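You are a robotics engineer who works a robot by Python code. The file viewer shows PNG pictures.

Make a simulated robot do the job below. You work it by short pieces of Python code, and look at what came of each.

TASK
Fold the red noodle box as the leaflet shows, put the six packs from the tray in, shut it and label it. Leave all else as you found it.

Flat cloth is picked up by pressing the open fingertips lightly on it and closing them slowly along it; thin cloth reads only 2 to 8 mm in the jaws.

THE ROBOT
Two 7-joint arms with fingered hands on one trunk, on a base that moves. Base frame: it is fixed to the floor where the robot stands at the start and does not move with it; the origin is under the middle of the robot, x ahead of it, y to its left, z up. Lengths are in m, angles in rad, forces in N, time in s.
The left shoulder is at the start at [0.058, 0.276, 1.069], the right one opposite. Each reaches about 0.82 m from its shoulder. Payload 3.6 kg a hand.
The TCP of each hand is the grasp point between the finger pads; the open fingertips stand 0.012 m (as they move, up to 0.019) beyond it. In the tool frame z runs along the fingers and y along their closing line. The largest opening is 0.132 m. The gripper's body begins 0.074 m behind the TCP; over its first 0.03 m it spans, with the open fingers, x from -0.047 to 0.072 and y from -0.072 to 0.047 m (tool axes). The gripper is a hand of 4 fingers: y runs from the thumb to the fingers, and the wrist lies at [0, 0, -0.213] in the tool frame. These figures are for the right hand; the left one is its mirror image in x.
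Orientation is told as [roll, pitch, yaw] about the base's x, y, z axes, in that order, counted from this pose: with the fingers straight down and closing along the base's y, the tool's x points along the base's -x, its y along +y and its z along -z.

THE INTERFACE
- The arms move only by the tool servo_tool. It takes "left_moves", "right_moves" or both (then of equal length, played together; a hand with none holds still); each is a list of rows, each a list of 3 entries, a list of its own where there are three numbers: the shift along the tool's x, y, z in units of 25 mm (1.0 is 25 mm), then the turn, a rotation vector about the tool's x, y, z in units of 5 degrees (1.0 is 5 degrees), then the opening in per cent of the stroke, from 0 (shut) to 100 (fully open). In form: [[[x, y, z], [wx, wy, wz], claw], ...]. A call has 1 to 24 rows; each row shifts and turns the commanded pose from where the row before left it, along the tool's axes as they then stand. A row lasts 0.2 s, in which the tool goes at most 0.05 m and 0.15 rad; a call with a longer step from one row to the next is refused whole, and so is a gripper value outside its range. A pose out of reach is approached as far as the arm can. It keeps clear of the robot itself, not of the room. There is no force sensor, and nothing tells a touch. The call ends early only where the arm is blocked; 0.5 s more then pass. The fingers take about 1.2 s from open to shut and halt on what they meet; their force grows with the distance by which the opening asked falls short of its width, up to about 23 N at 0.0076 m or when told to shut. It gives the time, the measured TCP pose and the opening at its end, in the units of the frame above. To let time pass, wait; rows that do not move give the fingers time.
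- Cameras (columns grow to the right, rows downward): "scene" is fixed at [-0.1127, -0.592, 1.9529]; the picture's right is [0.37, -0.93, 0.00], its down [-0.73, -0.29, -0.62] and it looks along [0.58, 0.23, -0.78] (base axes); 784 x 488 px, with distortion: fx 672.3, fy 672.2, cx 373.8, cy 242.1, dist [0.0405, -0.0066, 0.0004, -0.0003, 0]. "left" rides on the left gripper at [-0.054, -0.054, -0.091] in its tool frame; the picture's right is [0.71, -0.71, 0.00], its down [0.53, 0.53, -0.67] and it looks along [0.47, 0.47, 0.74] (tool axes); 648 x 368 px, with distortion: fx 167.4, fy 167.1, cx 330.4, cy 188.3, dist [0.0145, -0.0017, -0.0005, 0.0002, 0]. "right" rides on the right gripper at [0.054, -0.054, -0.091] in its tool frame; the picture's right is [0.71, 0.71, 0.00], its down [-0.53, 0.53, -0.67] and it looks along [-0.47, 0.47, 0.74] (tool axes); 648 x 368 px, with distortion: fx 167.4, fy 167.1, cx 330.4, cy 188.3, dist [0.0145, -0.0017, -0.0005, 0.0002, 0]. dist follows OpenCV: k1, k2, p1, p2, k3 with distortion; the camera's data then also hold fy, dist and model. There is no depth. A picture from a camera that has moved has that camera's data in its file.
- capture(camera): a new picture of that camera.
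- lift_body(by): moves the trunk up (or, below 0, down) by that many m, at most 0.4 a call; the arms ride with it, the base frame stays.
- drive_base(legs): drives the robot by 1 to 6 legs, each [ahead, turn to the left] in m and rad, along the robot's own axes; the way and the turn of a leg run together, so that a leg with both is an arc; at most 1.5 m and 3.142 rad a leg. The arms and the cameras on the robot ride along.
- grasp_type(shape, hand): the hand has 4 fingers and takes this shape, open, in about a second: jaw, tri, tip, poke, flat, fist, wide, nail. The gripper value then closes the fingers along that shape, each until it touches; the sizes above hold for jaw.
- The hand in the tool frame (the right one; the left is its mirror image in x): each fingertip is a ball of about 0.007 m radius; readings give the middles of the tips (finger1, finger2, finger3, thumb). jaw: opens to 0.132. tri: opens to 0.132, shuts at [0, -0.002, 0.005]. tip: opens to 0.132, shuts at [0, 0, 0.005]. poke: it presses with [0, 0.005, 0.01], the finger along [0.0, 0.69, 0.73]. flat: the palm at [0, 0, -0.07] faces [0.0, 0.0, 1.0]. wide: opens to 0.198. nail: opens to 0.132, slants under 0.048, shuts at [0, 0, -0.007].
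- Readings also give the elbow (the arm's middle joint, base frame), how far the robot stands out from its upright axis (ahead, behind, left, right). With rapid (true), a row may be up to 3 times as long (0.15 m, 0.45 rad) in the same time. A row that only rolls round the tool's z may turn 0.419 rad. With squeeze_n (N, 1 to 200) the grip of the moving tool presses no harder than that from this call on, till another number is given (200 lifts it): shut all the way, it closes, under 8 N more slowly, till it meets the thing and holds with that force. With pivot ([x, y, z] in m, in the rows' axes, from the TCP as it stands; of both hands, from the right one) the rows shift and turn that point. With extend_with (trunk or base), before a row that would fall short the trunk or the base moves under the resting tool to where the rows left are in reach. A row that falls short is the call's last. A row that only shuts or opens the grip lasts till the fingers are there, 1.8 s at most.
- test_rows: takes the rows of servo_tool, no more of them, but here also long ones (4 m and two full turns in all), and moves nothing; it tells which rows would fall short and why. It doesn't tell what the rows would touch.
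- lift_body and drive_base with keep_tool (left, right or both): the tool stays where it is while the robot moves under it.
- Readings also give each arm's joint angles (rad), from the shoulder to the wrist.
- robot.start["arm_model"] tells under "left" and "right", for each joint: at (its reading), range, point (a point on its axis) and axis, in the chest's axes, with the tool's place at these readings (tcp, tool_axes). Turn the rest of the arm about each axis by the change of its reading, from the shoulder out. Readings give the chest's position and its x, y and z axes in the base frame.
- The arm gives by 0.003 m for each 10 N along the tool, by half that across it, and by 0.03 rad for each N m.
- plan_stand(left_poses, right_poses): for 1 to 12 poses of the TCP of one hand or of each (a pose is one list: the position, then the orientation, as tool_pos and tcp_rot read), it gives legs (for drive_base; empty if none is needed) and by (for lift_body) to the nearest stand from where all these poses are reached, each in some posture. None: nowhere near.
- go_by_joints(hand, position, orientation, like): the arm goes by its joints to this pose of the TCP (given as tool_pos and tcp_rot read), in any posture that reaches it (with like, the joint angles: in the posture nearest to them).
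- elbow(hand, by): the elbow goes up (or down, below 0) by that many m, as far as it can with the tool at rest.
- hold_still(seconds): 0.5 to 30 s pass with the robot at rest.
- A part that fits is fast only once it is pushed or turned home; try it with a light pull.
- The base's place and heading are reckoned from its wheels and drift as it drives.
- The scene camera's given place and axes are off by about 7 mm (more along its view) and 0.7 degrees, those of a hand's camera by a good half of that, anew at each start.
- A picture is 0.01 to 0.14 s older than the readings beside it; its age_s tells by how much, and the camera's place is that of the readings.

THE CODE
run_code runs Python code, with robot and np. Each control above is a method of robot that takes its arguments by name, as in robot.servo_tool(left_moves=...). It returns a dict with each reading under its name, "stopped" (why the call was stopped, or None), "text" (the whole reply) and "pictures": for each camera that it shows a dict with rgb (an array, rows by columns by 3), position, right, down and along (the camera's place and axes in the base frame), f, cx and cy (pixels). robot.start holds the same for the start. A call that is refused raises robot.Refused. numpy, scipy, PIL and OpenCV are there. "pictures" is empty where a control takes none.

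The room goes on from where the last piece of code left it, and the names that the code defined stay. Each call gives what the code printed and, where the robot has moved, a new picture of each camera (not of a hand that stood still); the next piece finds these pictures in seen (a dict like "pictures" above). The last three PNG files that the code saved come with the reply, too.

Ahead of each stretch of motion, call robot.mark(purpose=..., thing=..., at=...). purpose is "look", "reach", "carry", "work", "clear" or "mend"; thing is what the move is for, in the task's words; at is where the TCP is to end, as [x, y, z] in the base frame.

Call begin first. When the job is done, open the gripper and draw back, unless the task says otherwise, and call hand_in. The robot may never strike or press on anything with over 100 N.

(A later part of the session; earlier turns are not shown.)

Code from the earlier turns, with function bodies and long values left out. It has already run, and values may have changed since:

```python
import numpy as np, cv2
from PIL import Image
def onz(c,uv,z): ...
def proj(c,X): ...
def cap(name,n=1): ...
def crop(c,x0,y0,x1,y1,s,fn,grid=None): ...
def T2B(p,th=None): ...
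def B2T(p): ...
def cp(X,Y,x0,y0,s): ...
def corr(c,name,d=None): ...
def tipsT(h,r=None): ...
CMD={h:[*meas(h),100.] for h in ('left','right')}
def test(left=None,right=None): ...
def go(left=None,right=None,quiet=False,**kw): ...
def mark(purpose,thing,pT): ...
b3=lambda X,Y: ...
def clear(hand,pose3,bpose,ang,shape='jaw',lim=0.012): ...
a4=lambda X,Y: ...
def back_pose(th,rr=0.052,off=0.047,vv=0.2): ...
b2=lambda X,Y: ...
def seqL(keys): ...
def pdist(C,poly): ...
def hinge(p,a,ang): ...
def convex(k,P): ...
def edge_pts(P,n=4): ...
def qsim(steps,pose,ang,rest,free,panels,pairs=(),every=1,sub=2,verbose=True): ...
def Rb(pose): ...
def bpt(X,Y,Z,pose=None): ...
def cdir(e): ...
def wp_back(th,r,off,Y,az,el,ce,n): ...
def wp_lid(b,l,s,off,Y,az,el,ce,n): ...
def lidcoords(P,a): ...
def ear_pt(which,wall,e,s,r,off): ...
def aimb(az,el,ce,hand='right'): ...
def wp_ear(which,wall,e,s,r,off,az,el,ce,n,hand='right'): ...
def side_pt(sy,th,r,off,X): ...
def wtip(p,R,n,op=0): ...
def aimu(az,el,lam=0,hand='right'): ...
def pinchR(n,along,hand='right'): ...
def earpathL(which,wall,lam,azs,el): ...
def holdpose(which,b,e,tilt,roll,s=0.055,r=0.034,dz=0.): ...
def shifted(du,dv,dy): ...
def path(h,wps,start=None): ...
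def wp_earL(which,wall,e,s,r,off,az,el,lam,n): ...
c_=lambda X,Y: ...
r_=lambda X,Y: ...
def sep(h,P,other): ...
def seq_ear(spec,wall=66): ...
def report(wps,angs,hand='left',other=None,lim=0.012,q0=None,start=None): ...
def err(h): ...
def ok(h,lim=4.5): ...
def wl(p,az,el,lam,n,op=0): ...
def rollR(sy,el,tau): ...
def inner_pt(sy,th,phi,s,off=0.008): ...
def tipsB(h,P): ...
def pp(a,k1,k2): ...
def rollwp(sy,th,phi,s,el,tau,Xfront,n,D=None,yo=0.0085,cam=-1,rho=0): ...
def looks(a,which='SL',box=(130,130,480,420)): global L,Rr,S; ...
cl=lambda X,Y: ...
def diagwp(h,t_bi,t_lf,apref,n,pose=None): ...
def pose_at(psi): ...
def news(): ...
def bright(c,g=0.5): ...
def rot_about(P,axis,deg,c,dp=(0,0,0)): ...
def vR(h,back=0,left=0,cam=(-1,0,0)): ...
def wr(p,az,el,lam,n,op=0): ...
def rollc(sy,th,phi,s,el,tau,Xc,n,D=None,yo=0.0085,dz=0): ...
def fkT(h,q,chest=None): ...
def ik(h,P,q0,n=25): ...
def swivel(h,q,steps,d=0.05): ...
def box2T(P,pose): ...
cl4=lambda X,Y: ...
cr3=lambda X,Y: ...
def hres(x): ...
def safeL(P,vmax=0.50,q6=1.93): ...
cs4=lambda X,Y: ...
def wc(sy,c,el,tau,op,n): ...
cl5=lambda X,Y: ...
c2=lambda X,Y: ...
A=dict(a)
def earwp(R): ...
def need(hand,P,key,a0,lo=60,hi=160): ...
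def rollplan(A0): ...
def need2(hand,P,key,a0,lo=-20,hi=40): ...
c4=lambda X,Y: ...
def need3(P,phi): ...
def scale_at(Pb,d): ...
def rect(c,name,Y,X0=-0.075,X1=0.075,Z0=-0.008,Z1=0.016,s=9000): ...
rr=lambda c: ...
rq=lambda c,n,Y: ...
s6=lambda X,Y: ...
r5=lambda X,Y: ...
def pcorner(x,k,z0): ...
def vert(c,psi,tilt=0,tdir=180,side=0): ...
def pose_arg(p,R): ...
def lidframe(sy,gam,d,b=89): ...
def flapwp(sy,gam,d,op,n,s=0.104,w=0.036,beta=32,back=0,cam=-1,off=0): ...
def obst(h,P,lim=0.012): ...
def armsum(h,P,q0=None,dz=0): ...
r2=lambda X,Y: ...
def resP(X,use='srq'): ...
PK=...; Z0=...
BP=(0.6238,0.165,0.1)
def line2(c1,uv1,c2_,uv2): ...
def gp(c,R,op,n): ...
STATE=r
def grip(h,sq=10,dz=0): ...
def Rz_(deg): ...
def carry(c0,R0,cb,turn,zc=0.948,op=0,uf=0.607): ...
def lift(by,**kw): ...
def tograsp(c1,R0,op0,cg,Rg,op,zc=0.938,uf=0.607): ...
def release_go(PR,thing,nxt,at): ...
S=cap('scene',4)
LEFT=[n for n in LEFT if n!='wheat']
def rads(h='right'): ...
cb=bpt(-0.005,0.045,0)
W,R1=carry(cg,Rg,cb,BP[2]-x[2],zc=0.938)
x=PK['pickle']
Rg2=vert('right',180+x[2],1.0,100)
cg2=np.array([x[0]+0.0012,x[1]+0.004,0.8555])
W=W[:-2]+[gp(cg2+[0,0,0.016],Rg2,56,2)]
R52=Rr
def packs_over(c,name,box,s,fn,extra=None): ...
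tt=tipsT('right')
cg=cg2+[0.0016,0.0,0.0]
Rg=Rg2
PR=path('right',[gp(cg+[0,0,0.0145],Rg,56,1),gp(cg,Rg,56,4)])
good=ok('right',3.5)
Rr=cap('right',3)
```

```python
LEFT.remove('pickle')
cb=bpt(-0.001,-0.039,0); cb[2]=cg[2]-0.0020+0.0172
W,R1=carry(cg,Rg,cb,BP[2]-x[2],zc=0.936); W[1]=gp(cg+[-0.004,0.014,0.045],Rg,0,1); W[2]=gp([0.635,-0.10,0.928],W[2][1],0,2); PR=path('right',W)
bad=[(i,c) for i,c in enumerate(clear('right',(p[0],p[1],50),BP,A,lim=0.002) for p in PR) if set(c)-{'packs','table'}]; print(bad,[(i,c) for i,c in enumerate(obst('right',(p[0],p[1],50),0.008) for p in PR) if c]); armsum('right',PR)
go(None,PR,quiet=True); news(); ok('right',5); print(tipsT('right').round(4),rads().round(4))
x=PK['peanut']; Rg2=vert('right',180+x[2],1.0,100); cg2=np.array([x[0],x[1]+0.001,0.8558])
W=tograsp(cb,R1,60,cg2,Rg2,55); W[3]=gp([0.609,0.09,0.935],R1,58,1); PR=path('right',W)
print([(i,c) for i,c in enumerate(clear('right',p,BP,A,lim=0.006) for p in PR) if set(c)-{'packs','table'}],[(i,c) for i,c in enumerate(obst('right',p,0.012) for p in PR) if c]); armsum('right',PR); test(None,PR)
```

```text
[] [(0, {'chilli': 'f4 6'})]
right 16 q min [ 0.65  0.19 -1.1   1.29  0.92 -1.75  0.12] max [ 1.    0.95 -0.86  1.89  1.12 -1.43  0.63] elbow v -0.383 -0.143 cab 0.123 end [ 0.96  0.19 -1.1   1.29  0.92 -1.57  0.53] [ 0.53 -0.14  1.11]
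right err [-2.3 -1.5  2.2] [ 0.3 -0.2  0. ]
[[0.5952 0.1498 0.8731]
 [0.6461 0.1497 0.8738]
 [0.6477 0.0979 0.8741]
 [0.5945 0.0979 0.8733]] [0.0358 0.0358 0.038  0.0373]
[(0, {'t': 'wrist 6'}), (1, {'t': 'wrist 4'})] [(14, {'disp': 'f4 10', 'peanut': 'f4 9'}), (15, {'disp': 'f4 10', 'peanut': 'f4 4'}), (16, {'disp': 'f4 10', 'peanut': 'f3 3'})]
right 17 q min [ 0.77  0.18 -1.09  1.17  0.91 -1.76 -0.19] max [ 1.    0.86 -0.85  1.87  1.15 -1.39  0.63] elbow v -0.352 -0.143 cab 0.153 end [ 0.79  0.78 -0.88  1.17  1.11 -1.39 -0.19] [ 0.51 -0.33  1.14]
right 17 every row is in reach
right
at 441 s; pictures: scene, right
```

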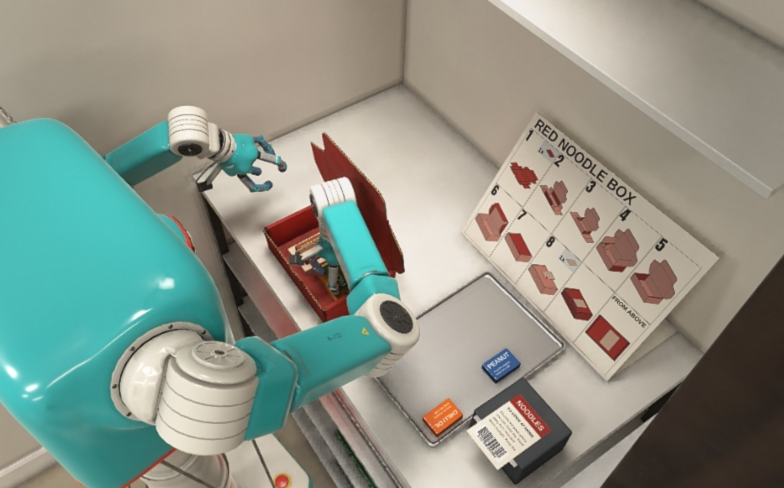

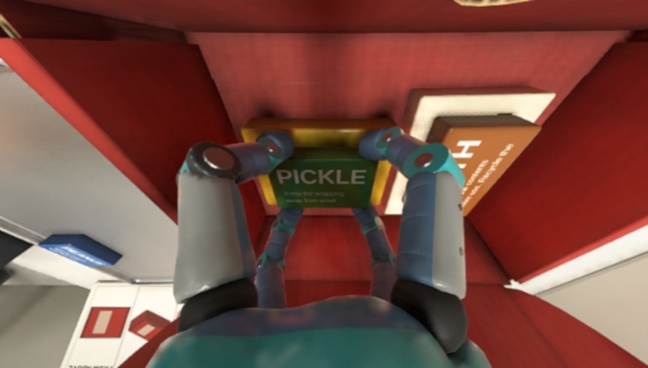

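```python
release_go(PR,'pickle pack','peanut pack',PR[-1][0]); cg=cg2; Rg=Rg2
Rr=cap('right',3); tt=tipsT('right'); packs_over(Rr,'right',(200,60,460,260),4,'r.png',tt)
```

```text
right err [-2.2 -0.5  0.5] [-0.1 -0.  -0.3]
[[ 0.7273 -0.1699  0.8562]
 [ 0.7872 -0.1708  0.8563]
 [ 0.7873 -0.2303  0.8574]
 [ 0.7267 -0.2314  0.8571]] left elbow [0.268 0.496 1.01 ] right [ 0.512 -0.333  1.14 ]
code274:10: RuntimeWarning: invalid value encountered in cast
  cv2.polylines(o,[np.round(uv*8).astype(np.int32)],True,(0,255,255) if ks[0]=='A' else (255,0,255),1,cv2.LINE_AA,3)
at 446 s; pictures: scene, right, r.png
```

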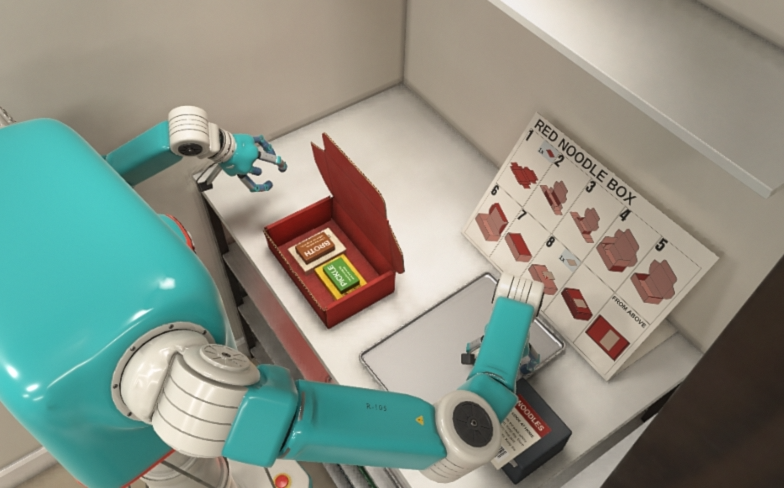

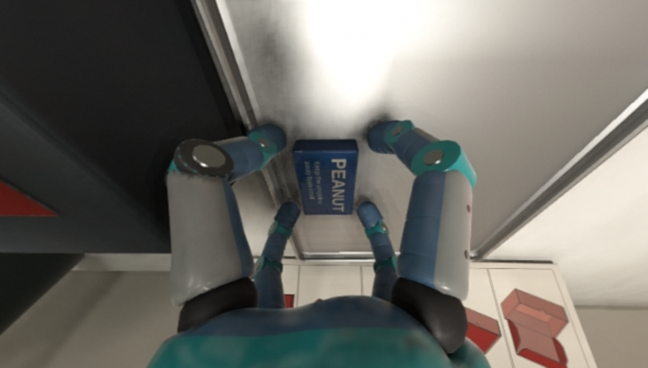

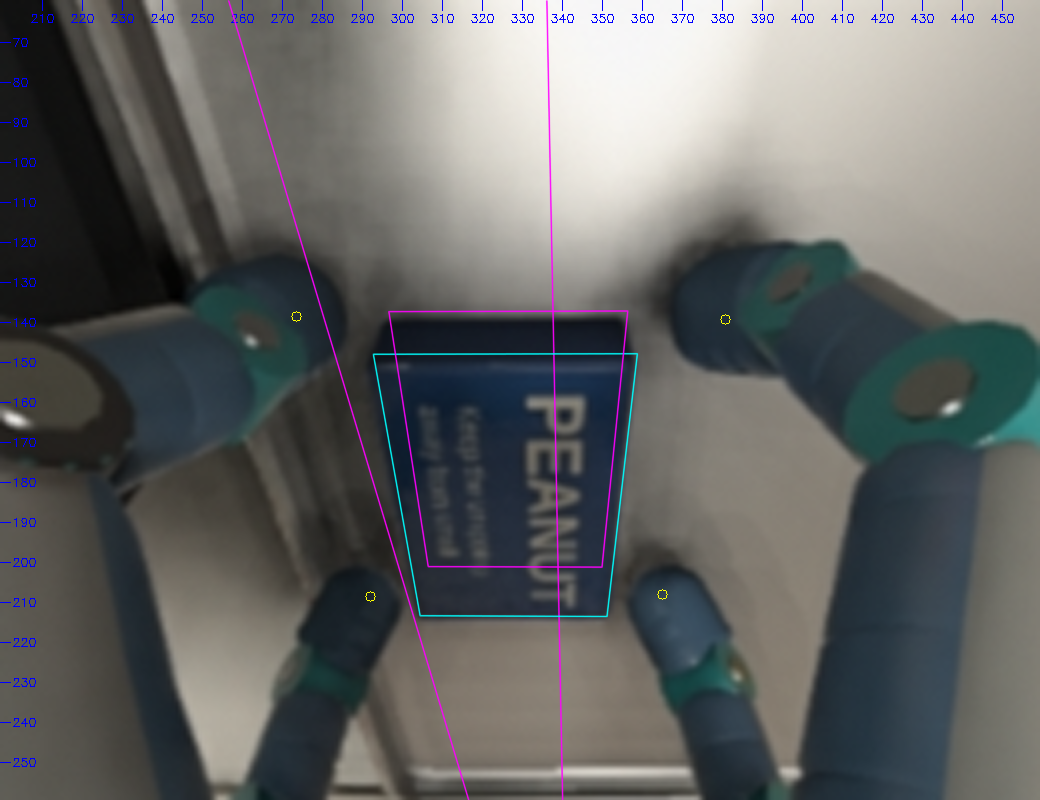

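```python
cg=cg+[0.004,-0.0005,-0.0008]
mark('carry','peanut pack',bpt(-0.007,0.045,0.048))
go(None,[gp(cg,Rg,55,1)[:3]],quiet=True)
rr_=grip('right',8); LEFT.remove('peanut')
if np.all(rr_>0.031):
    cb=bpt(-0.007,0.045,0); cb[2]=cg[2]-0.0020+0.0174+0.0148
    W,R1=carry(cg,Rg,cb,BP[2]-x[2],zc=0.938); W[1]=gp(cg+[-0.008,0.014,0.045],Rg,0,1); W[2]=gp([0.65,-0.10,0.928],W[2][1],0,2); PR=path('right',W)
    print([(i,c) for i,c in enumerate(clear('right',(p[0],p[1],46),BP,A,lim=0.002) for p in PR) if set(c)-{'packs','table'}],[(i,c) for i,c in enumerate(obst('right',(p[0],p[1],46),0.008) for p in PR) if c]); armsum('right',PR)
    go(None,PR,quiet=True); news(); ok('right',5); print(tipsT('right').round(4),rads().round(4))
```

```text
opening 0.0577 r [0.0345 0.0347 0.0354 0.0351] tips z [0.8551 0.8554 0.8564 0.8563] err [-2.1 -0.9  0.3]
[] []
right 19 q min [ 0.76 -0.07 -1.08  0.95  0.93 -1.76 -0.2 ] max [ 1.13  0.85 -0.86  1.86  1.14 -1.41  0.62] elbow v -0.35 -0.054 cab 0.155 end [ 1.1  -0.07 -1.08  0.95  0.93 -1.53  0.5 ] [ 0.51 -0.05  1.14]
right err [-1.4 -1.   4.1] [-0.  -0.3 -0.1]
[[0.5913 0.2332 0.8896]
 [0.6396 0.2326 0.8903]
 [0.6387 0.1845 0.8903]
 [0.591  0.1851 0.8924]] [0.0341 0.0338 0.0338 0.0341]
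at 451 s; pictures: scene, right
```

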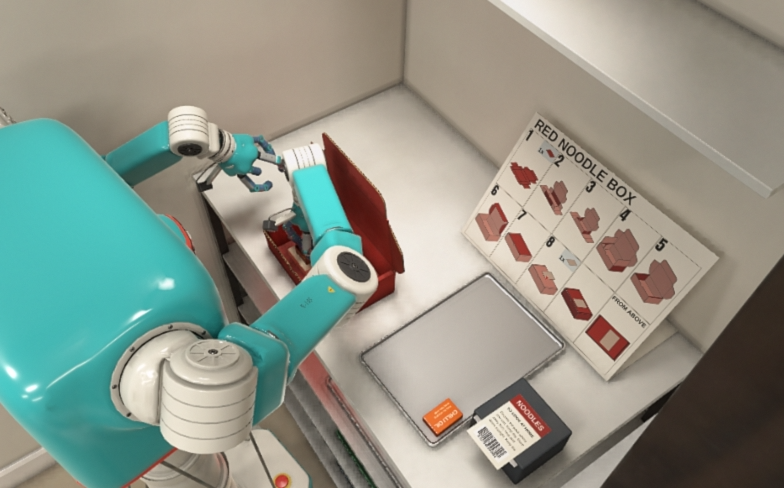

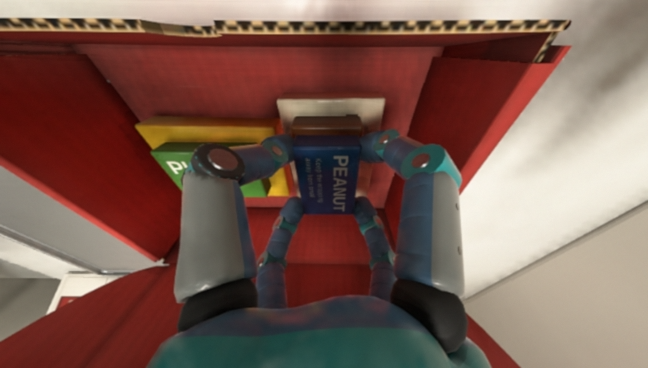

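```python
cc=corr(R52,'right'); f5=lambda X,Y:cp(X,Y,170,30,5)
print('rim outer',B2T(onz(cc,[f5(103,0),f5(278,385)],0.854)).round(4).tolist(),'rim inner',B2T(onz(cc,[f5(142,0),f5(305,385)],0.854)).round(4).tolist())
print('chilli right edge',B2T(onz(cc,[f5(185,0),f5(385,470)],0.860)).round(4).tolist(),'left',B2T(onz(cc,[f5(640,0),f5(715,450)],0.860)).round(4).tolist())
crop(bright(R52,0.7),150,0,330,150,6,'r.png',10)
x=PK['chilli']
for psi in (135,225):
    Rg2=vert('right',psi+x[2],2,90); cg2=np.array([x[0],-0.207,0.8615])
    W=tograsp(cb,R1,56,cg2,Rg2,55); PR=path('right',W); print(psi,obst('right',PR[-1],0.03)); armsum('right',PR)
    for st in (-6,-12,6,12):
        q,e=swivel('right',STATE['right_joint angles'],st)[-1]; print('  ',st,e.round(3),end=' '); armsum('right',PR,q)
```

```text
rim outer [[0.6006, -0.252, 0.854], [0.6332, -0.2523, 0.854]] rim inner [[0.6008, -0.2484, 0.854], [0.6334, -0.2491, 0.854]]
chilli right edge [[0.6013, -0.2412, 0.86], [0.6416, -0.2405, 0.86]] left [[0.6036, -0.2021, 0.86], [0.6415, -0.2009, 0.86]]
135 {'disp': 'f3 12', 'label': 'f3 10', 'chilli': 'f3 4'}
right 17 q min [ 0.4  -0.08 -1.07  0.93  0.92 -1.8   0.49] max [ 1.12  1.01 -0.66  1.99  1.04 -1.53  0.92] elbow v -0.418 -0.053 cab 0.109 end [ 0.4   0.96 -0.71  1.86  0.96 -1.53  0.86] [ 0.42 -0.41  1.12]
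   -6 [ 0.526 -0.058  1.161] right 17 q min [ 0.62 -0.04 -1.25  0.94  1.09 -1.62  0.54] max [ 1.23  1.17 -1.    2.    1.17 -1.32  1.04] elbow v -0.429 -0.055 cab 0.085 end [ 0.62  1.11 -1.05  1.87  1.09 -1.32  0.99] [ 0.45 -0.42  1.17]
   -12 [ 0.536 -0.055  1.186] right 17 q min [ 0.87 -0.01 -1.42  0.94  1.19 -1.43  0.58] max [ 1.34  1.25 -1.36  2.01  1.33 -1.14  1.11] elbow v -0.423 -0.052 cab 0.083 end [ 0.87  1.18 -1.39  1.88  1.19 -1.14  1.08] [ 0.48 -0.41  1.22]
   6 [ 0.495 -0.051  1.119] right 17 q min [ 0.26 -0.13 -0.91  0.93  0.73 -1.97  0.42] max [ 1.03  0.79 -0.39  1.98  0.85 -1.6   0.76] elbow v -0.384 -0.048 cab 0.152 end [ 0.26  0.76 -0.44  1.86  0.78 -1.73  0.69] [ 0.39 -0.38  1.06]
   12 [ 0.476 -0.042  1.104] right 17 q min [ 0.19 -0.2  -0.74  0.93  0.53 -2.1   0.33] max [ 0.96  0.57 -0.19  1.98  0.64 -1.66  0.56] elbow v -0.338 -0.04 cab 0.202 end [ 0.19  0.56 -0.23  1.85  0.58 -1.87  0.51] [ 0.37 -0.34  1.02]
225 {'disp': 'f4 12', 'label': 'f4 10', 'chilli': 'f4 4'}
right 17 q min [ 0.6  -0.08 -1.07  0.93  0.92 -1.75 -0.59] max [ 1.12  1.16 -0.97  2.    1.16 -1.34  0.62] elbow v -0.428 -0.053 cab 0.086 end [ 0.6   1.1  -1.02  1.87  1.09 -1.34 -0.59] [ 0.45 -0.42  1.17]
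   -6 [ 0.526 -0.058  1.161] right 17 q min [ 0.79 -0.04 -1.28  0.94  1.12 -1.59 -0.52] max [ 1.23  1.23 -1.2   2.    1.23 -1.19  0.69] elbow v -0.426 -0.055 cab 0.081 end [ 0.79  1.16 -1.28  1.88  1.16 -1.19 -0.52] [ 0.47 -0.42  1.2 ]
   -12 [ 0.536 -0.055  1.186] right 17 q min [ 0.99 -0.01 -1.56  0.94  1.22 -1.43 -0.46] max [ 1.34  1.26 -1.38  2.01  1.33 -1.05  0.74] elbow v -0.417 -0.052 cab 0.088 end [ 0.99  1.18 -1.56  1.88  1.22 -1.05 -0.46] [ 0.49 -0.41  1.24]
   6 [ 0.495 -0.051  1.119] right 17 q min [ 0.44 -0.13 -0.91  0.93  0.73 -1.9  -0.68] max [ 1.03  1.05 -0.72  1.99  1.07 -1.49  0.51] elbow v -0.421 -0.048 cab 0.103 end [ 0.44  1.   -0.77  1.87  0.99 -1.49 -0.68] [ 0.42 -0.41  1.13]
   12 [ 0.476 -0.042  1.104] right 17 q min [ 0.32 -0.2  -0.74  0.93  0.53 -2.03 -0.79] max [ 0.96  0.91 -0.52  1.99  0.95 -1.63  0.39] elbow v -0.404 -0.04 cab 0.129 end [ 0.32  0.87 -0.57  1.86  0.88 -1.63 -0.79] [ 0.4  -0.4   1.09]
at 451 s; pictures: r.png
```

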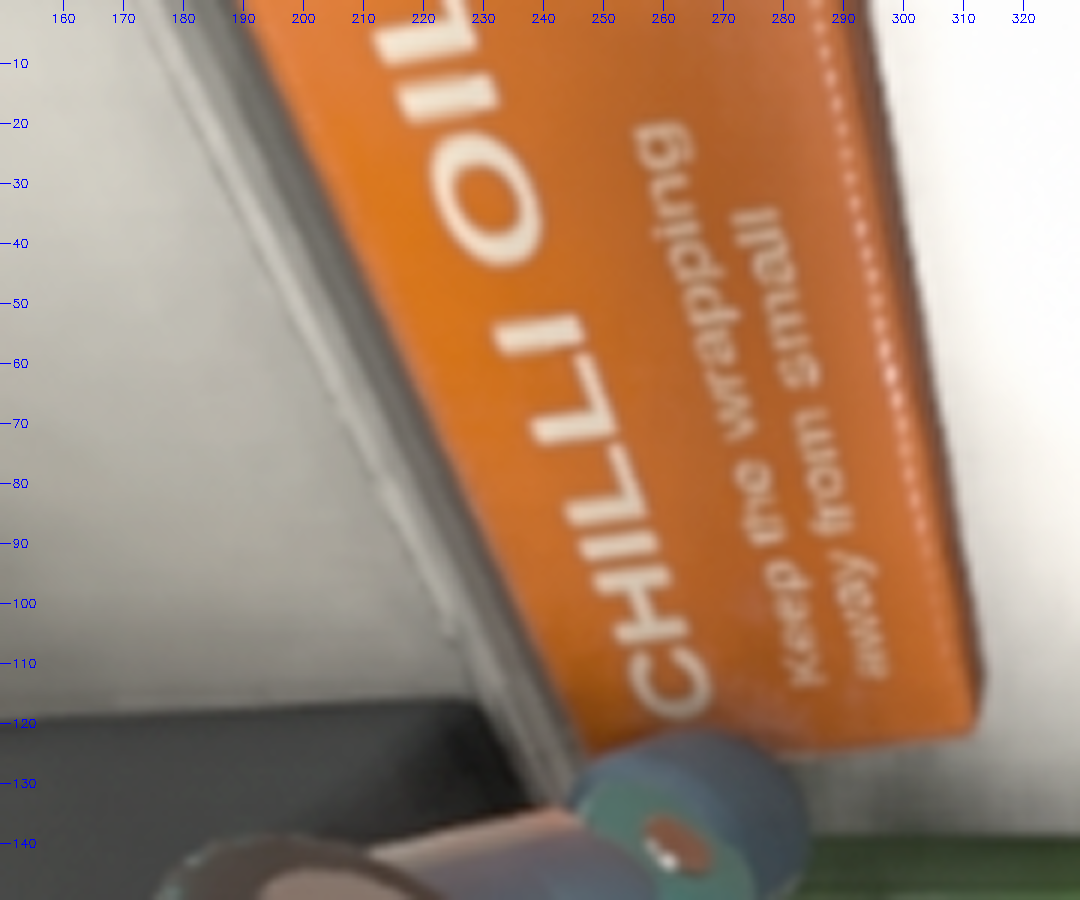

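```python
PK['chilli'][1]=-0.2212; x=PK['chilli']
Rg=vert('right',135+x[2],4,90); cg=np.array([0.6150,-0.2078,0.8595])
W=tograsp(cb,R1,55,cg,Rg,54); W[0]=gp(cb+[0,0,0.002],R1,55,1); W=W[:-3]+[gp([0.607,-0.175,0.915],Rg,54,2),gp(cg+[-0.001,0.003,0.022],Rg,54,2),gp(cg,Rg,54,3)]; PR=path('right',W)
print([(i,c) for i,c in enumerate(clear('right',p,BP,A,lim=0.006) for p in PR) if set(c)-{'packs','table'}],[(i,c) for i,c in enumerate(obst('right',p,0.016) for p in PR) if c]); armsum('right',PR); test(None,PR)
release_go(PR,'peanut pack','chilli oil pack',PR[-1][0])
Rr=cap('right',4); tt=tipsT('right'); packs_over(Rr,'right',(150,40,470,280),4,'r.png',tt)
```

```text
[] [(14, {'disp': 'f3 12', 'label': 'f3 13'}), (15, {'disp': 'f3 12', 'label': 'f3 11', 'chilli': 'f3 11'}), (16, {'disp': 'f3 11', 'label': 'f3 10', 'chilli': 'f3 5'}), (17, {'disp': 'f3 11', 'label': 'f3 11', 'chilli': 'f3 2'})]
right 18 q min [ 0.42 -0.08 -1.07  0.94  0.93 -1.81  0.49] max [ 1.12  0.98 -0.71  1.99  1.01 -1.53  1.  ] elbow v -0.409 -0.054 cab 0.115 end [ 0.42  0.95 -0.74  1.86  0.94 -1.55  0.87] [ 0.42 -0.41  1.11]
right 18 every row is in reach
right 
right err [-0.9  0.7 -0.4] [ 0.2 -0.1  0.3]
[[ 0.6122 -0.164   0.8555]
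 [ 0.6559 -0.2045  0.8591]
 [ 0.6161 -0.2495  0.8609]
 [ 0.5713 -0.2092  0.8592]] left elbow [0.264 0.492 1.01 ] right [ 0.435 -0.412  1.134]
at 456 s; pictures: scene, right, r.png
```

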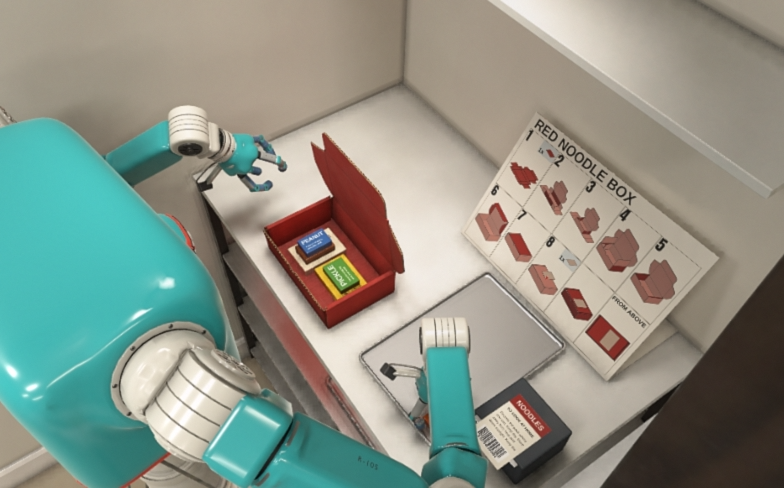

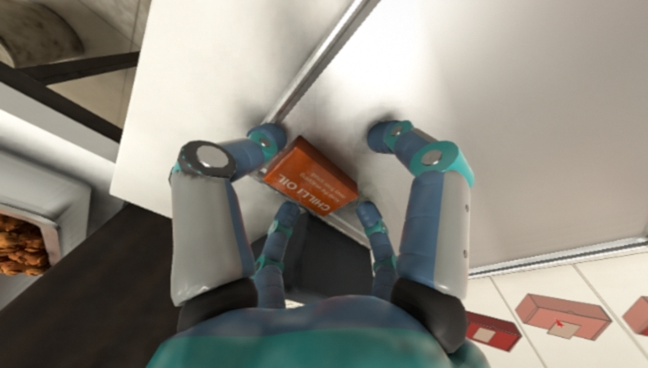

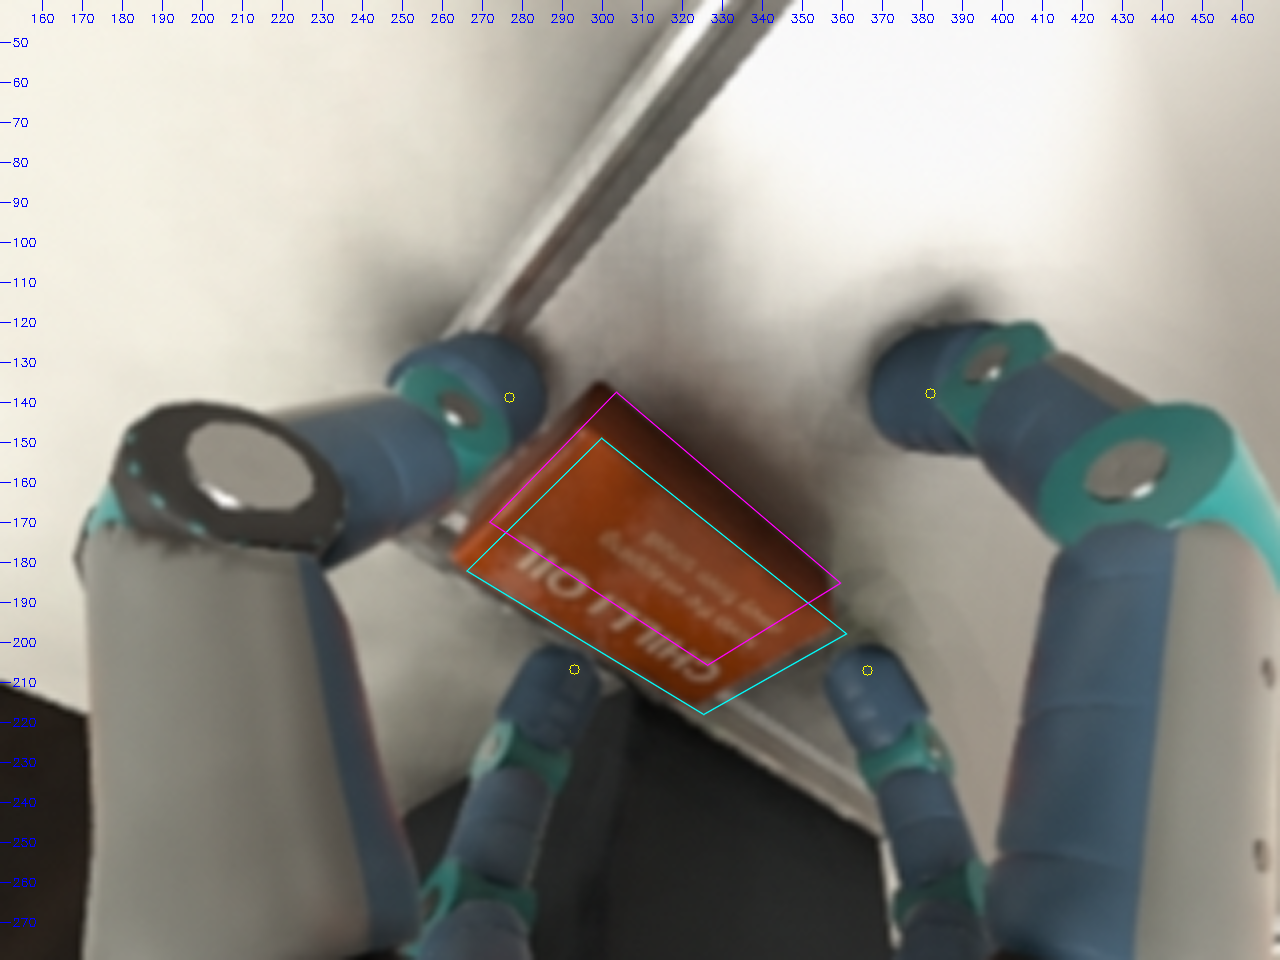

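```python
Rg=vert('right',135+x[2],1,90); cg=np.array([0.6130,-0.1985,0.8555])
PR=path('right',[gp([0.6140,-0.2025,0.8585],vert('right',135+x[2],3.5,90),51,2),gp(cg,Rg,48,2)])
mark('carry','chilli oil pack',bpt(-0.003,-0.032,0.048))
go(None,PR,quiet=True); ok('right'); print(tipsT('right').round(4))
rr_=grip('right',8); print(tipsT('right').round(4))
Rr=cap('right',4); crop(Rr,150,40,470,280,3,'r.png',20)
```

```text
right err [-0.9 -1.3  0.6] [-0.1 -0.3  0.4]
[[ 0.6094 -0.1621  0.856 ]
 [ 0.6503 -0.1985  0.8566]
 [ 0.6137 -0.2381  0.8573]
 [ 0.5735 -0.2026  0.8562]]
opening 0.0574 r [0.0295 0.0359 0.0366 0.0374] tips z [0.8564 0.8559 0.8576 0.8566] err [-1.  -1.6  0.7]
[[ 0.6106 -0.1706  0.8564]
 [ 0.6479 -0.1988  0.8559]
 [ 0.6138 -0.2367  0.8576]
 [ 0.5747 -0.2018  0.8566]]
at 458 s; pictures: scene, right, r.png
```

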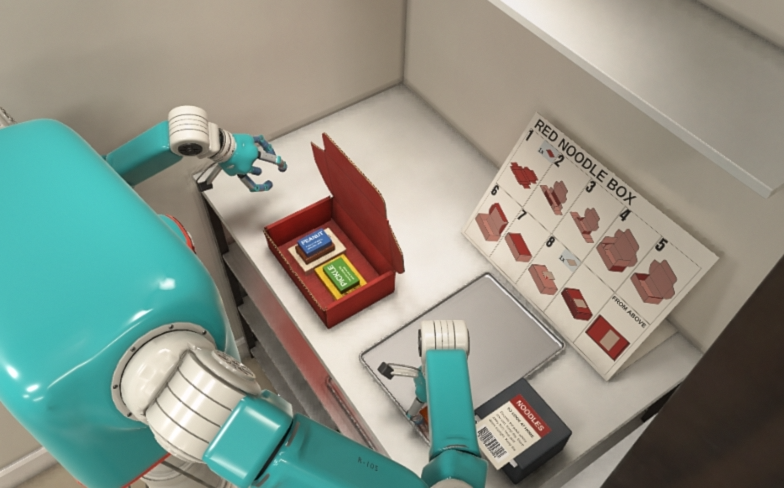

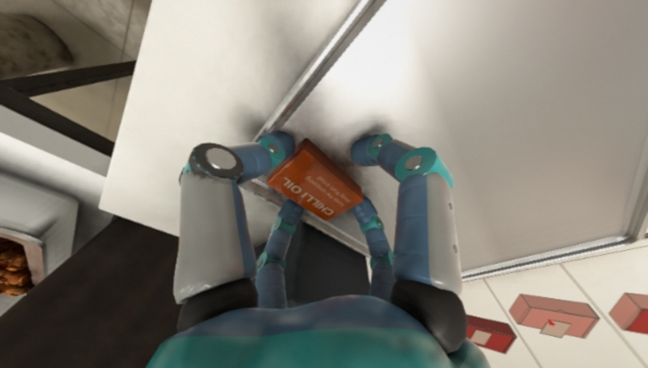

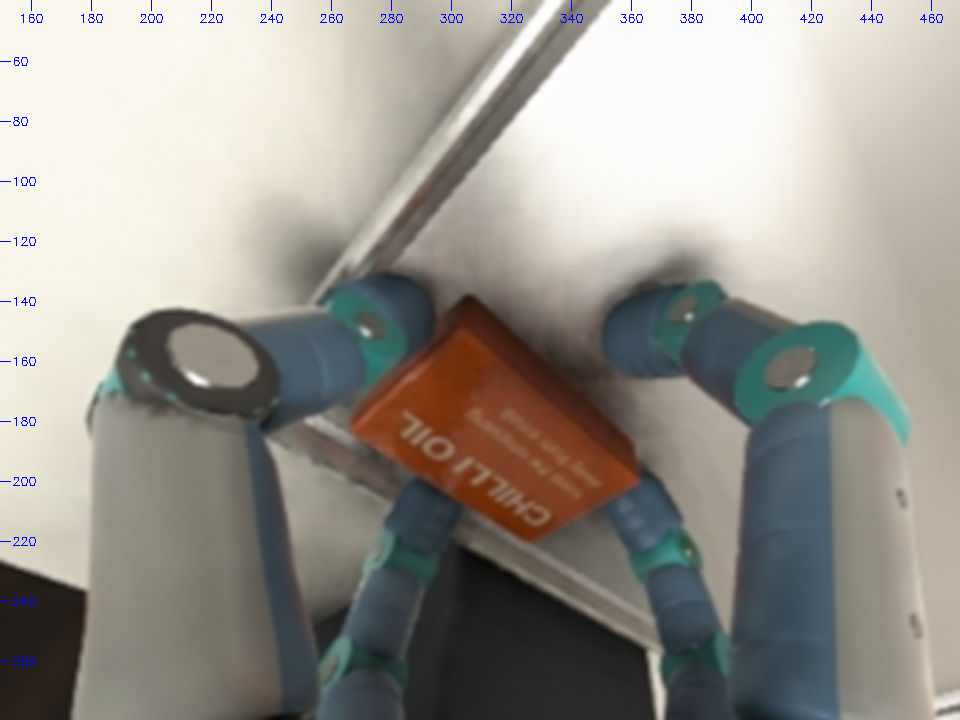

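```python
cc=corr(Rr,'right'); g3=lambda X,Y:cp(X,Y,150,40,3)
print(B2T(onz(cc,[g3(467,330),g3(641,478),g3(533,541),g3(349,428)],0.8605)).round(4))
r=robot.hold_still(seconds=0.5); STATE=r; print(STATE['right_opening'],rads().round(4),tipsT('right').round(4))
Rr=cap('right',6); crop(bright(Rr,0.6),250,120,390,240,8,'r.png',10)
```

```text
[[ 0.5838 -0.1911  0.8605]
 [ 0.6398 -0.1901  0.8605]
 [ 0.641  -0.2274  0.8605]
 [ 0.5827 -0.2293  0.8605]]
0.0557 [0.0242 0.0359 0.0366 0.0374] [[ 0.6107 -0.1759  0.8564]
 [ 0.6479 -0.1987  0.8559]
 [ 0.6138 -0.2366  0.8576]
 [ 0.5746 -0.2018  0.8566]]
at 459 s; pictures: scene, r.png
```

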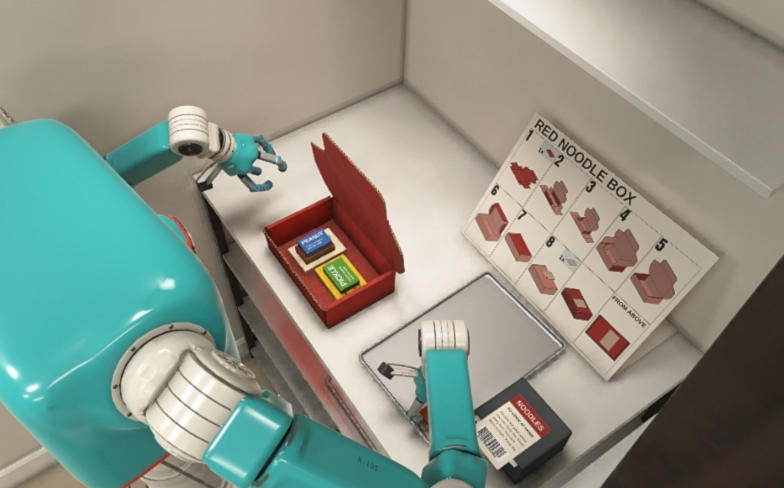

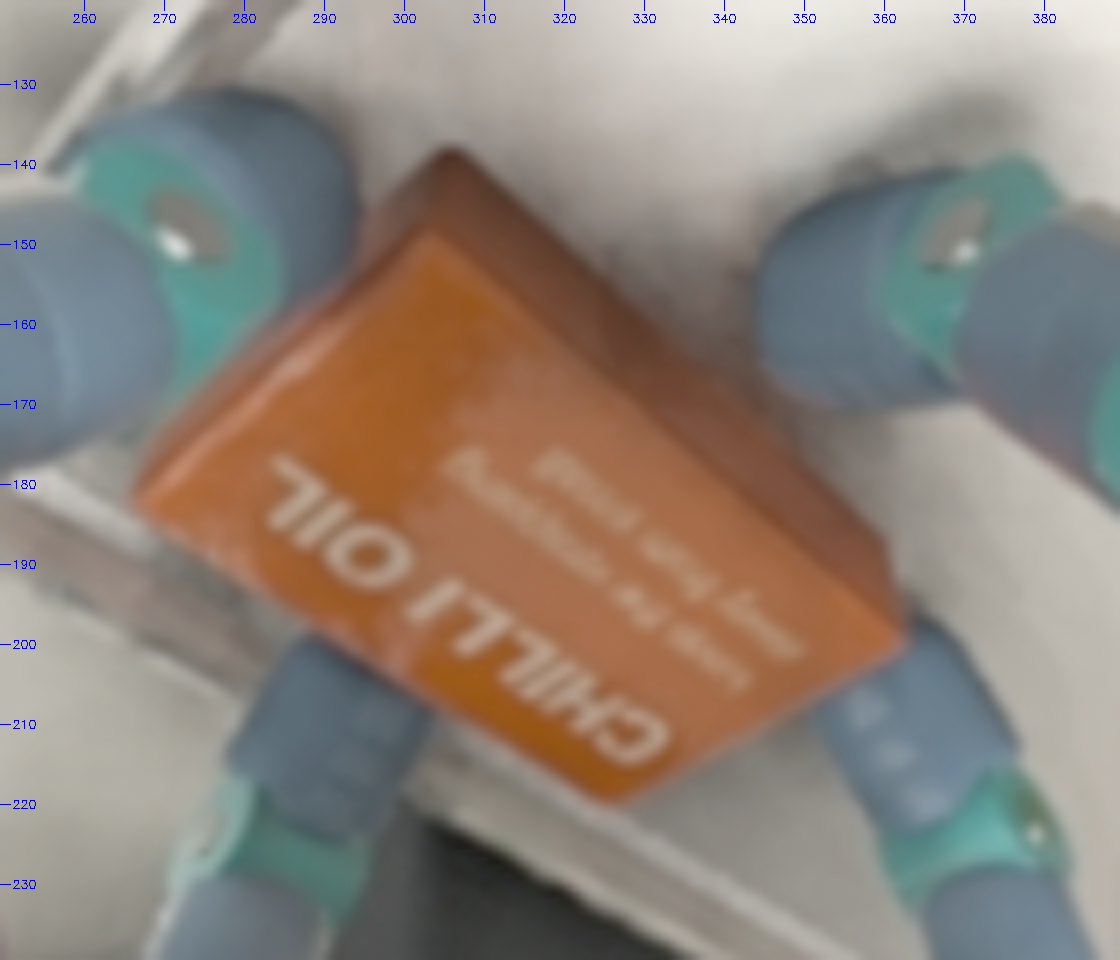

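```python
r=robot.hold_still(seconds=1.5); STATE=r; print(STATE['right_opening'],rads().round(4),tipsT('right').round(4))
```

```text
0.0499 [0.0139 0.0333 0.0351 0.0351] [[ 0.6109 -0.1862  0.857 ]
 [ 0.6451 -0.1978  0.8571]
 [ 0.6137 -0.2351  0.8575]
 [ 0.5769 -0.2024  0.8553]]
at 460 s; pictures: scene, right
```

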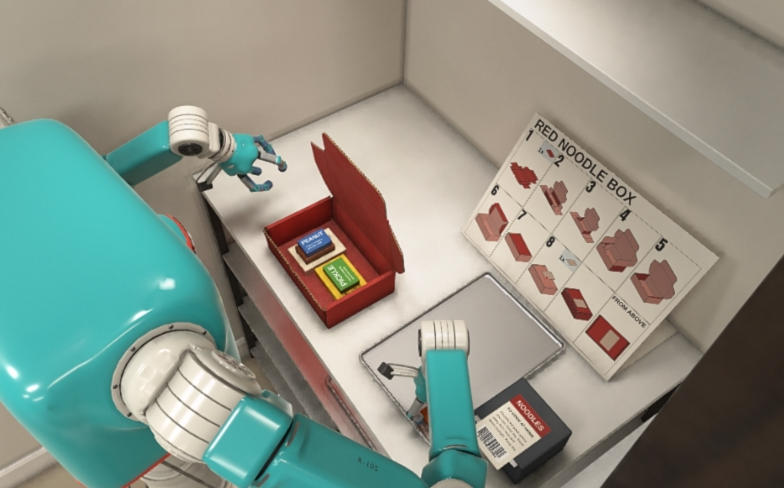

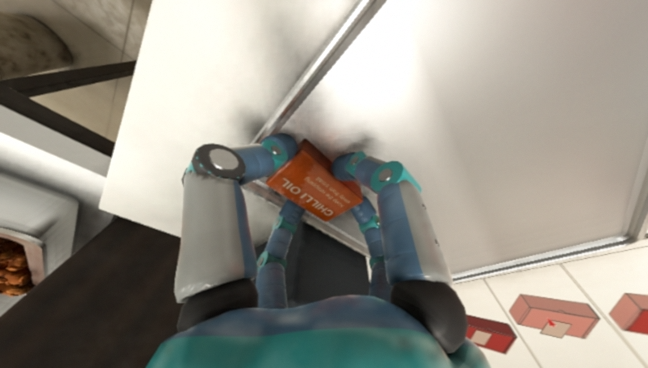

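```python
LEFT=[]
cb=bpt(-0.002,-0.031,0); cb[2]=cg[2]+0.0320
W,R1=carry(cg,Rg,cb,BP[2]-x[2],zc=0.940); W[0]=gp(cg+[0,0.003,0.014],Rg,0,1); W[1]=gp(cg+[-0.003,0.025,0.045],Rg,0,1); W[2]=gp([0.606,-0.10,0.930],W[2][1],0,2); W[3]=gp([0.602,-0.005,0.940],W[3][1],0,2); PR=path('right',W)
print([(i,c) for i,c in enumerate(clear('right',(p[0],p[1],46),BP,A,lim=0.004) for p in PR) if set(c)-{'packs','table'}],[(i,c) for i,c in enumerate(obst('right',(p[0],p[1],46),0.008) for p in PR) if c],min(sep('right',(p[0],p[1],46),CMD['left']) for p in PR)); armsum('right',PR)
go(None,PR,quiet=True); news(); ok('right',5); print(tipsT('right').round(4),rads().round(4))
```

```text
[(12, {'t': 'wrist 3'}), (13, {'t': 'wrist 3'}), (14, {'t': 'wrist 4'})] [] 0.094
right 15 q min [ 0.49  0.17 -1.05  1.3   0.91 -1.8   0.94] max [ 1.    1.03 -0.82  1.99  1.07 -1.47  1.39] elbow v -0.415 -0.135 cab 0.105 end [ 0.97  0.17 -1.05  1.3   0.91 -1.63  1.31] [ 0.53 -0.14  1.11]
right err [-0.4  0.7  1.5] [ 0.  -0.2  0.1]
[[0.6211 0.1489 0.8884]
 [0.6547 0.1354 0.89  ]
 [0.6215 0.0997 0.8902]
 [0.5863 0.1342 0.8882]] [0.0142 0.0333 0.0351 0.0351]
at 464 s; pictures: scene, right
```

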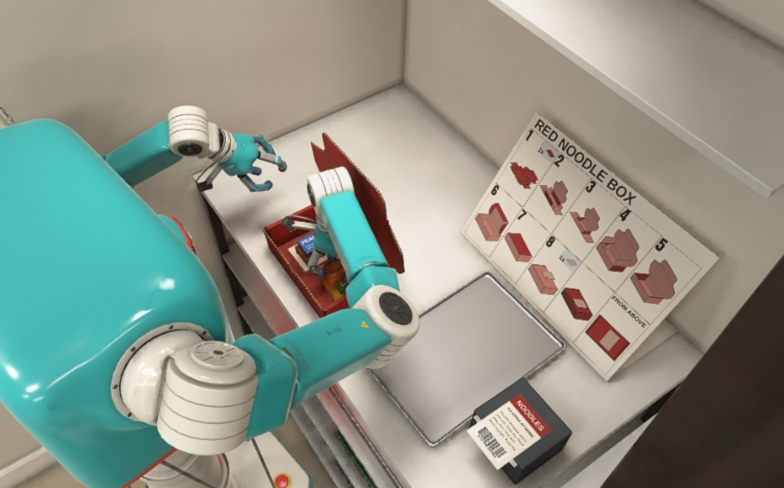

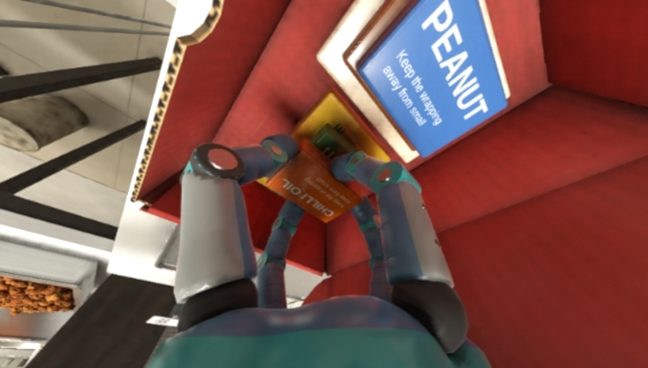

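```python
A.update(l=7,b=89,dR=11,dL=0)
def flapseq(sy,cam,beta,d0,g0=84):
    return [flapwp(sy,g0,d0,32,3,beta=beta,back=0.055,cam=cam),flapwp(sy,g0,d0,30,2,beta=beta,cam=cam),flapwp(sy,g0-3,(d0+97)/2-15,0,2,beta=beta,cam=cam),flapwp(sy,g0-8,75,0,2,beta=beta,cam=cam),flapwp(sy,70,96,0,2,beta=beta,cam=cam),flapwp(sy,57,95,0,2,beta=beta,cam=cam),flapwp(sy,44,93,0,2,beta=beta,cam=cam)]
Wup=[gp(cb+[0,0,0.002],R1,53,1),gp(cb+[0,0,0.025],R1,53,1),gp(cb+[-0.012,-0.01,0.07],R1,45,2)]
for cam in (-1,2):
    for beta in (30,40):
        W=Wup+flapseq(-1,cam,beta,11); print('R',cam,beta,end=' '); armsum('right',path('right',W))
for st in (0,6,12,18):
    q=swivel('left',STATE['left_joint angles'],st)[-1][0] if st else STATE['left_joint angles']
    for beta in (30,40):
        print('L',st,fkT('left',q)[2].round(3),beta,end=' '); armsum('left',path('left',flapseq(1,-1,beta,0)),q)
```

```text
R -1 30 right 28 q min [ 0.49  0.18 -1.38  1.31 -0.82 -1.91  0.54] max [ 1.04  0.88 -0.66  2.18  1.26 -1.26  2.36] elbow v -0.359 -0.137 cab 0.146 end [ 0.49  0.3  -1.38  1.9  -0.82 -1.76  2.36] [ 0.42 -0.22  1.01]
R -1 40 right 29 q min [ 0.27  0.12 -1.25  1.31 -1.18 -1.78  0.44] max [ 1.04  0.95 -0.6   2.23  1.33 -1.06  2.33] elbow v -0.386 -0.137 cab 0.119 end [ 0.27  0.23 -1.25  1.78 -1.18 -1.54  2.33] [ 0.36 -0.22  0.98]
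R 2 30 right 38 q min [ 0.74  0.18 -1.6   1.31 -0.59 -1.95 -0.92] max [ 1.07  1.07 -1.    2.19  1.39 -1.    1.43] elbow v -0.377 -0.137 cab 0.128 end [ 0.74  0.32 -1.6   1.9  -0.59 -1.95  1.01] [ 0.48 -0.21  1.05]
R 2 40 right 38 q min [ 0.57  0.18 -1.53  1.31 -0.92 -1.9  -1.04] max [ 1.05  1.18 -1.    2.24  1.48 -0.71  1.43] elbow v -0.405 -0.137 cab 0.1 end [ 0.57  0.29 -1.53  1.79 -0.92 -1.84  0.93] [ 0.44 -0.21  1.02]
L 0 [0.265 0.495 1.009] 30 left 26 q min [-0.3  -0.22 -0.49  1.39 -0.58 -1.95 -0.44] max [ 0.81  0.42 -0.06  2.15  1.   -0.5   1.22] elbow v 0.29 0.492 cab 0.838 end [-0.3  -0.07 -0.48  2.03 -0.58 -0.5   1.22] [0.11 0.32 0.97]
L 0 [0.265 0.495 1.009] 40 left 27 q min [-0.4  -0.38 -0.4   1.33 -0.46 -1.89 -0.51] max [ 0.78  0.43  0.    2.16  1.14 -0.11  0.97] elbow v 0.239 0.494 cab 0.806 end [-0.4  -0.23 -0.36  1.91 -0.46 -0.11  0.97] [0.1  0.27 0.99]
L 6 [0.254 0.448 0.988] 30 left 26 q min [-0.37 -0.45 -0.4   1.39 -0.44 -2.07 -0.54] max [ 0.82  0.25  0.11  2.15  0.8  -0.42  0.88] elbow v 0.226 0.444 cab 0.781 end [-0.37 -0.21 -0.4   2.03 -0.37 -0.42  0.88] [0.1  0.27 0.98]
L 6 [0.254 0.448 0.988] 40 left 27 q min [-0.41 -0.61 -0.34  1.33 -0.39 -2.02 -0.6 ] max [ 0.79  0.25  0.18  2.16  0.94 -0.1   0.6 ] elbow v 0.177 0.446 cab 0.75 end [-0.41 -0.26 -0.34  1.91 -0.12 -0.1   0.6 ] [0.1  0.26 0.99]
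L 12 [0.247 0.397 0.976] 30 left 26 q min [-0.42 -0.69 -0.33  1.39 -0.48 -2.16 -0.66] max [ 0.84  0.08  0.27  2.15  0.59 -0.39  0.54] elbow v 0.165 0.394 cab 0.726 end [-0.42 -0.33 -0.33  2.02 -0.13 -0.39  0.54] [0.1  0.24 1.  ]
L 12 [0.247 0.397 0.976] 40 left 27 q min [-0.45 -0.86 -0.32  1.33 -0.3  -2.12 -0.7 ] max [ 0.82  0.1   0.36  2.16  0.73 -0.1   0.21] elbow v 0.122 0.406 cab 0.696 end [-0.43 -0.3  -0.32  1.91  0.25 -0.1   0.21] [0.1  0.25 1.  ]
L 18 [0.244 0.344 0.974] 30 left 26 q min [-0.47 -0.97 -0.26  1.4  -0.49 -2.21 -0.82] max [ 0.88 -0.04  0.42  2.15  0.38 -0.39  0.18] elbow v 0.11 0.364 cab 0.671 end [-0.47 -0.48 -0.26  2.02  0.18 -0.39  0.11] [0.11 0.2  1.02]
L 18 [0.244 0.344 0.974] 40 left 27 q min [-0.55 -1.25 -0.26  1.33 -0.16 -2.19 -0.83] max [ 0.87 -0.    0.52  2.16  0.85 -0.15 -0.26] elbow v 0.074 0.377 cab 0.636 end [-0.46 -0.38 -0.26  1.91  0.85 -0.15 -0.46] [0.1  0.22 1.01]
at 464 s; pictures: none, as the robot has not moved
```

```python
looks(A,'SR',box=(130,100,480,420))
Image.fromarray(cv2.resize(S['rgb'],None,fx=1.6,fy=1.6,interpolation=cv2.INTER_CUBIC)).save('full.png')
```

```text
at 464 s; pictures: s.png, r.png, full.png
```

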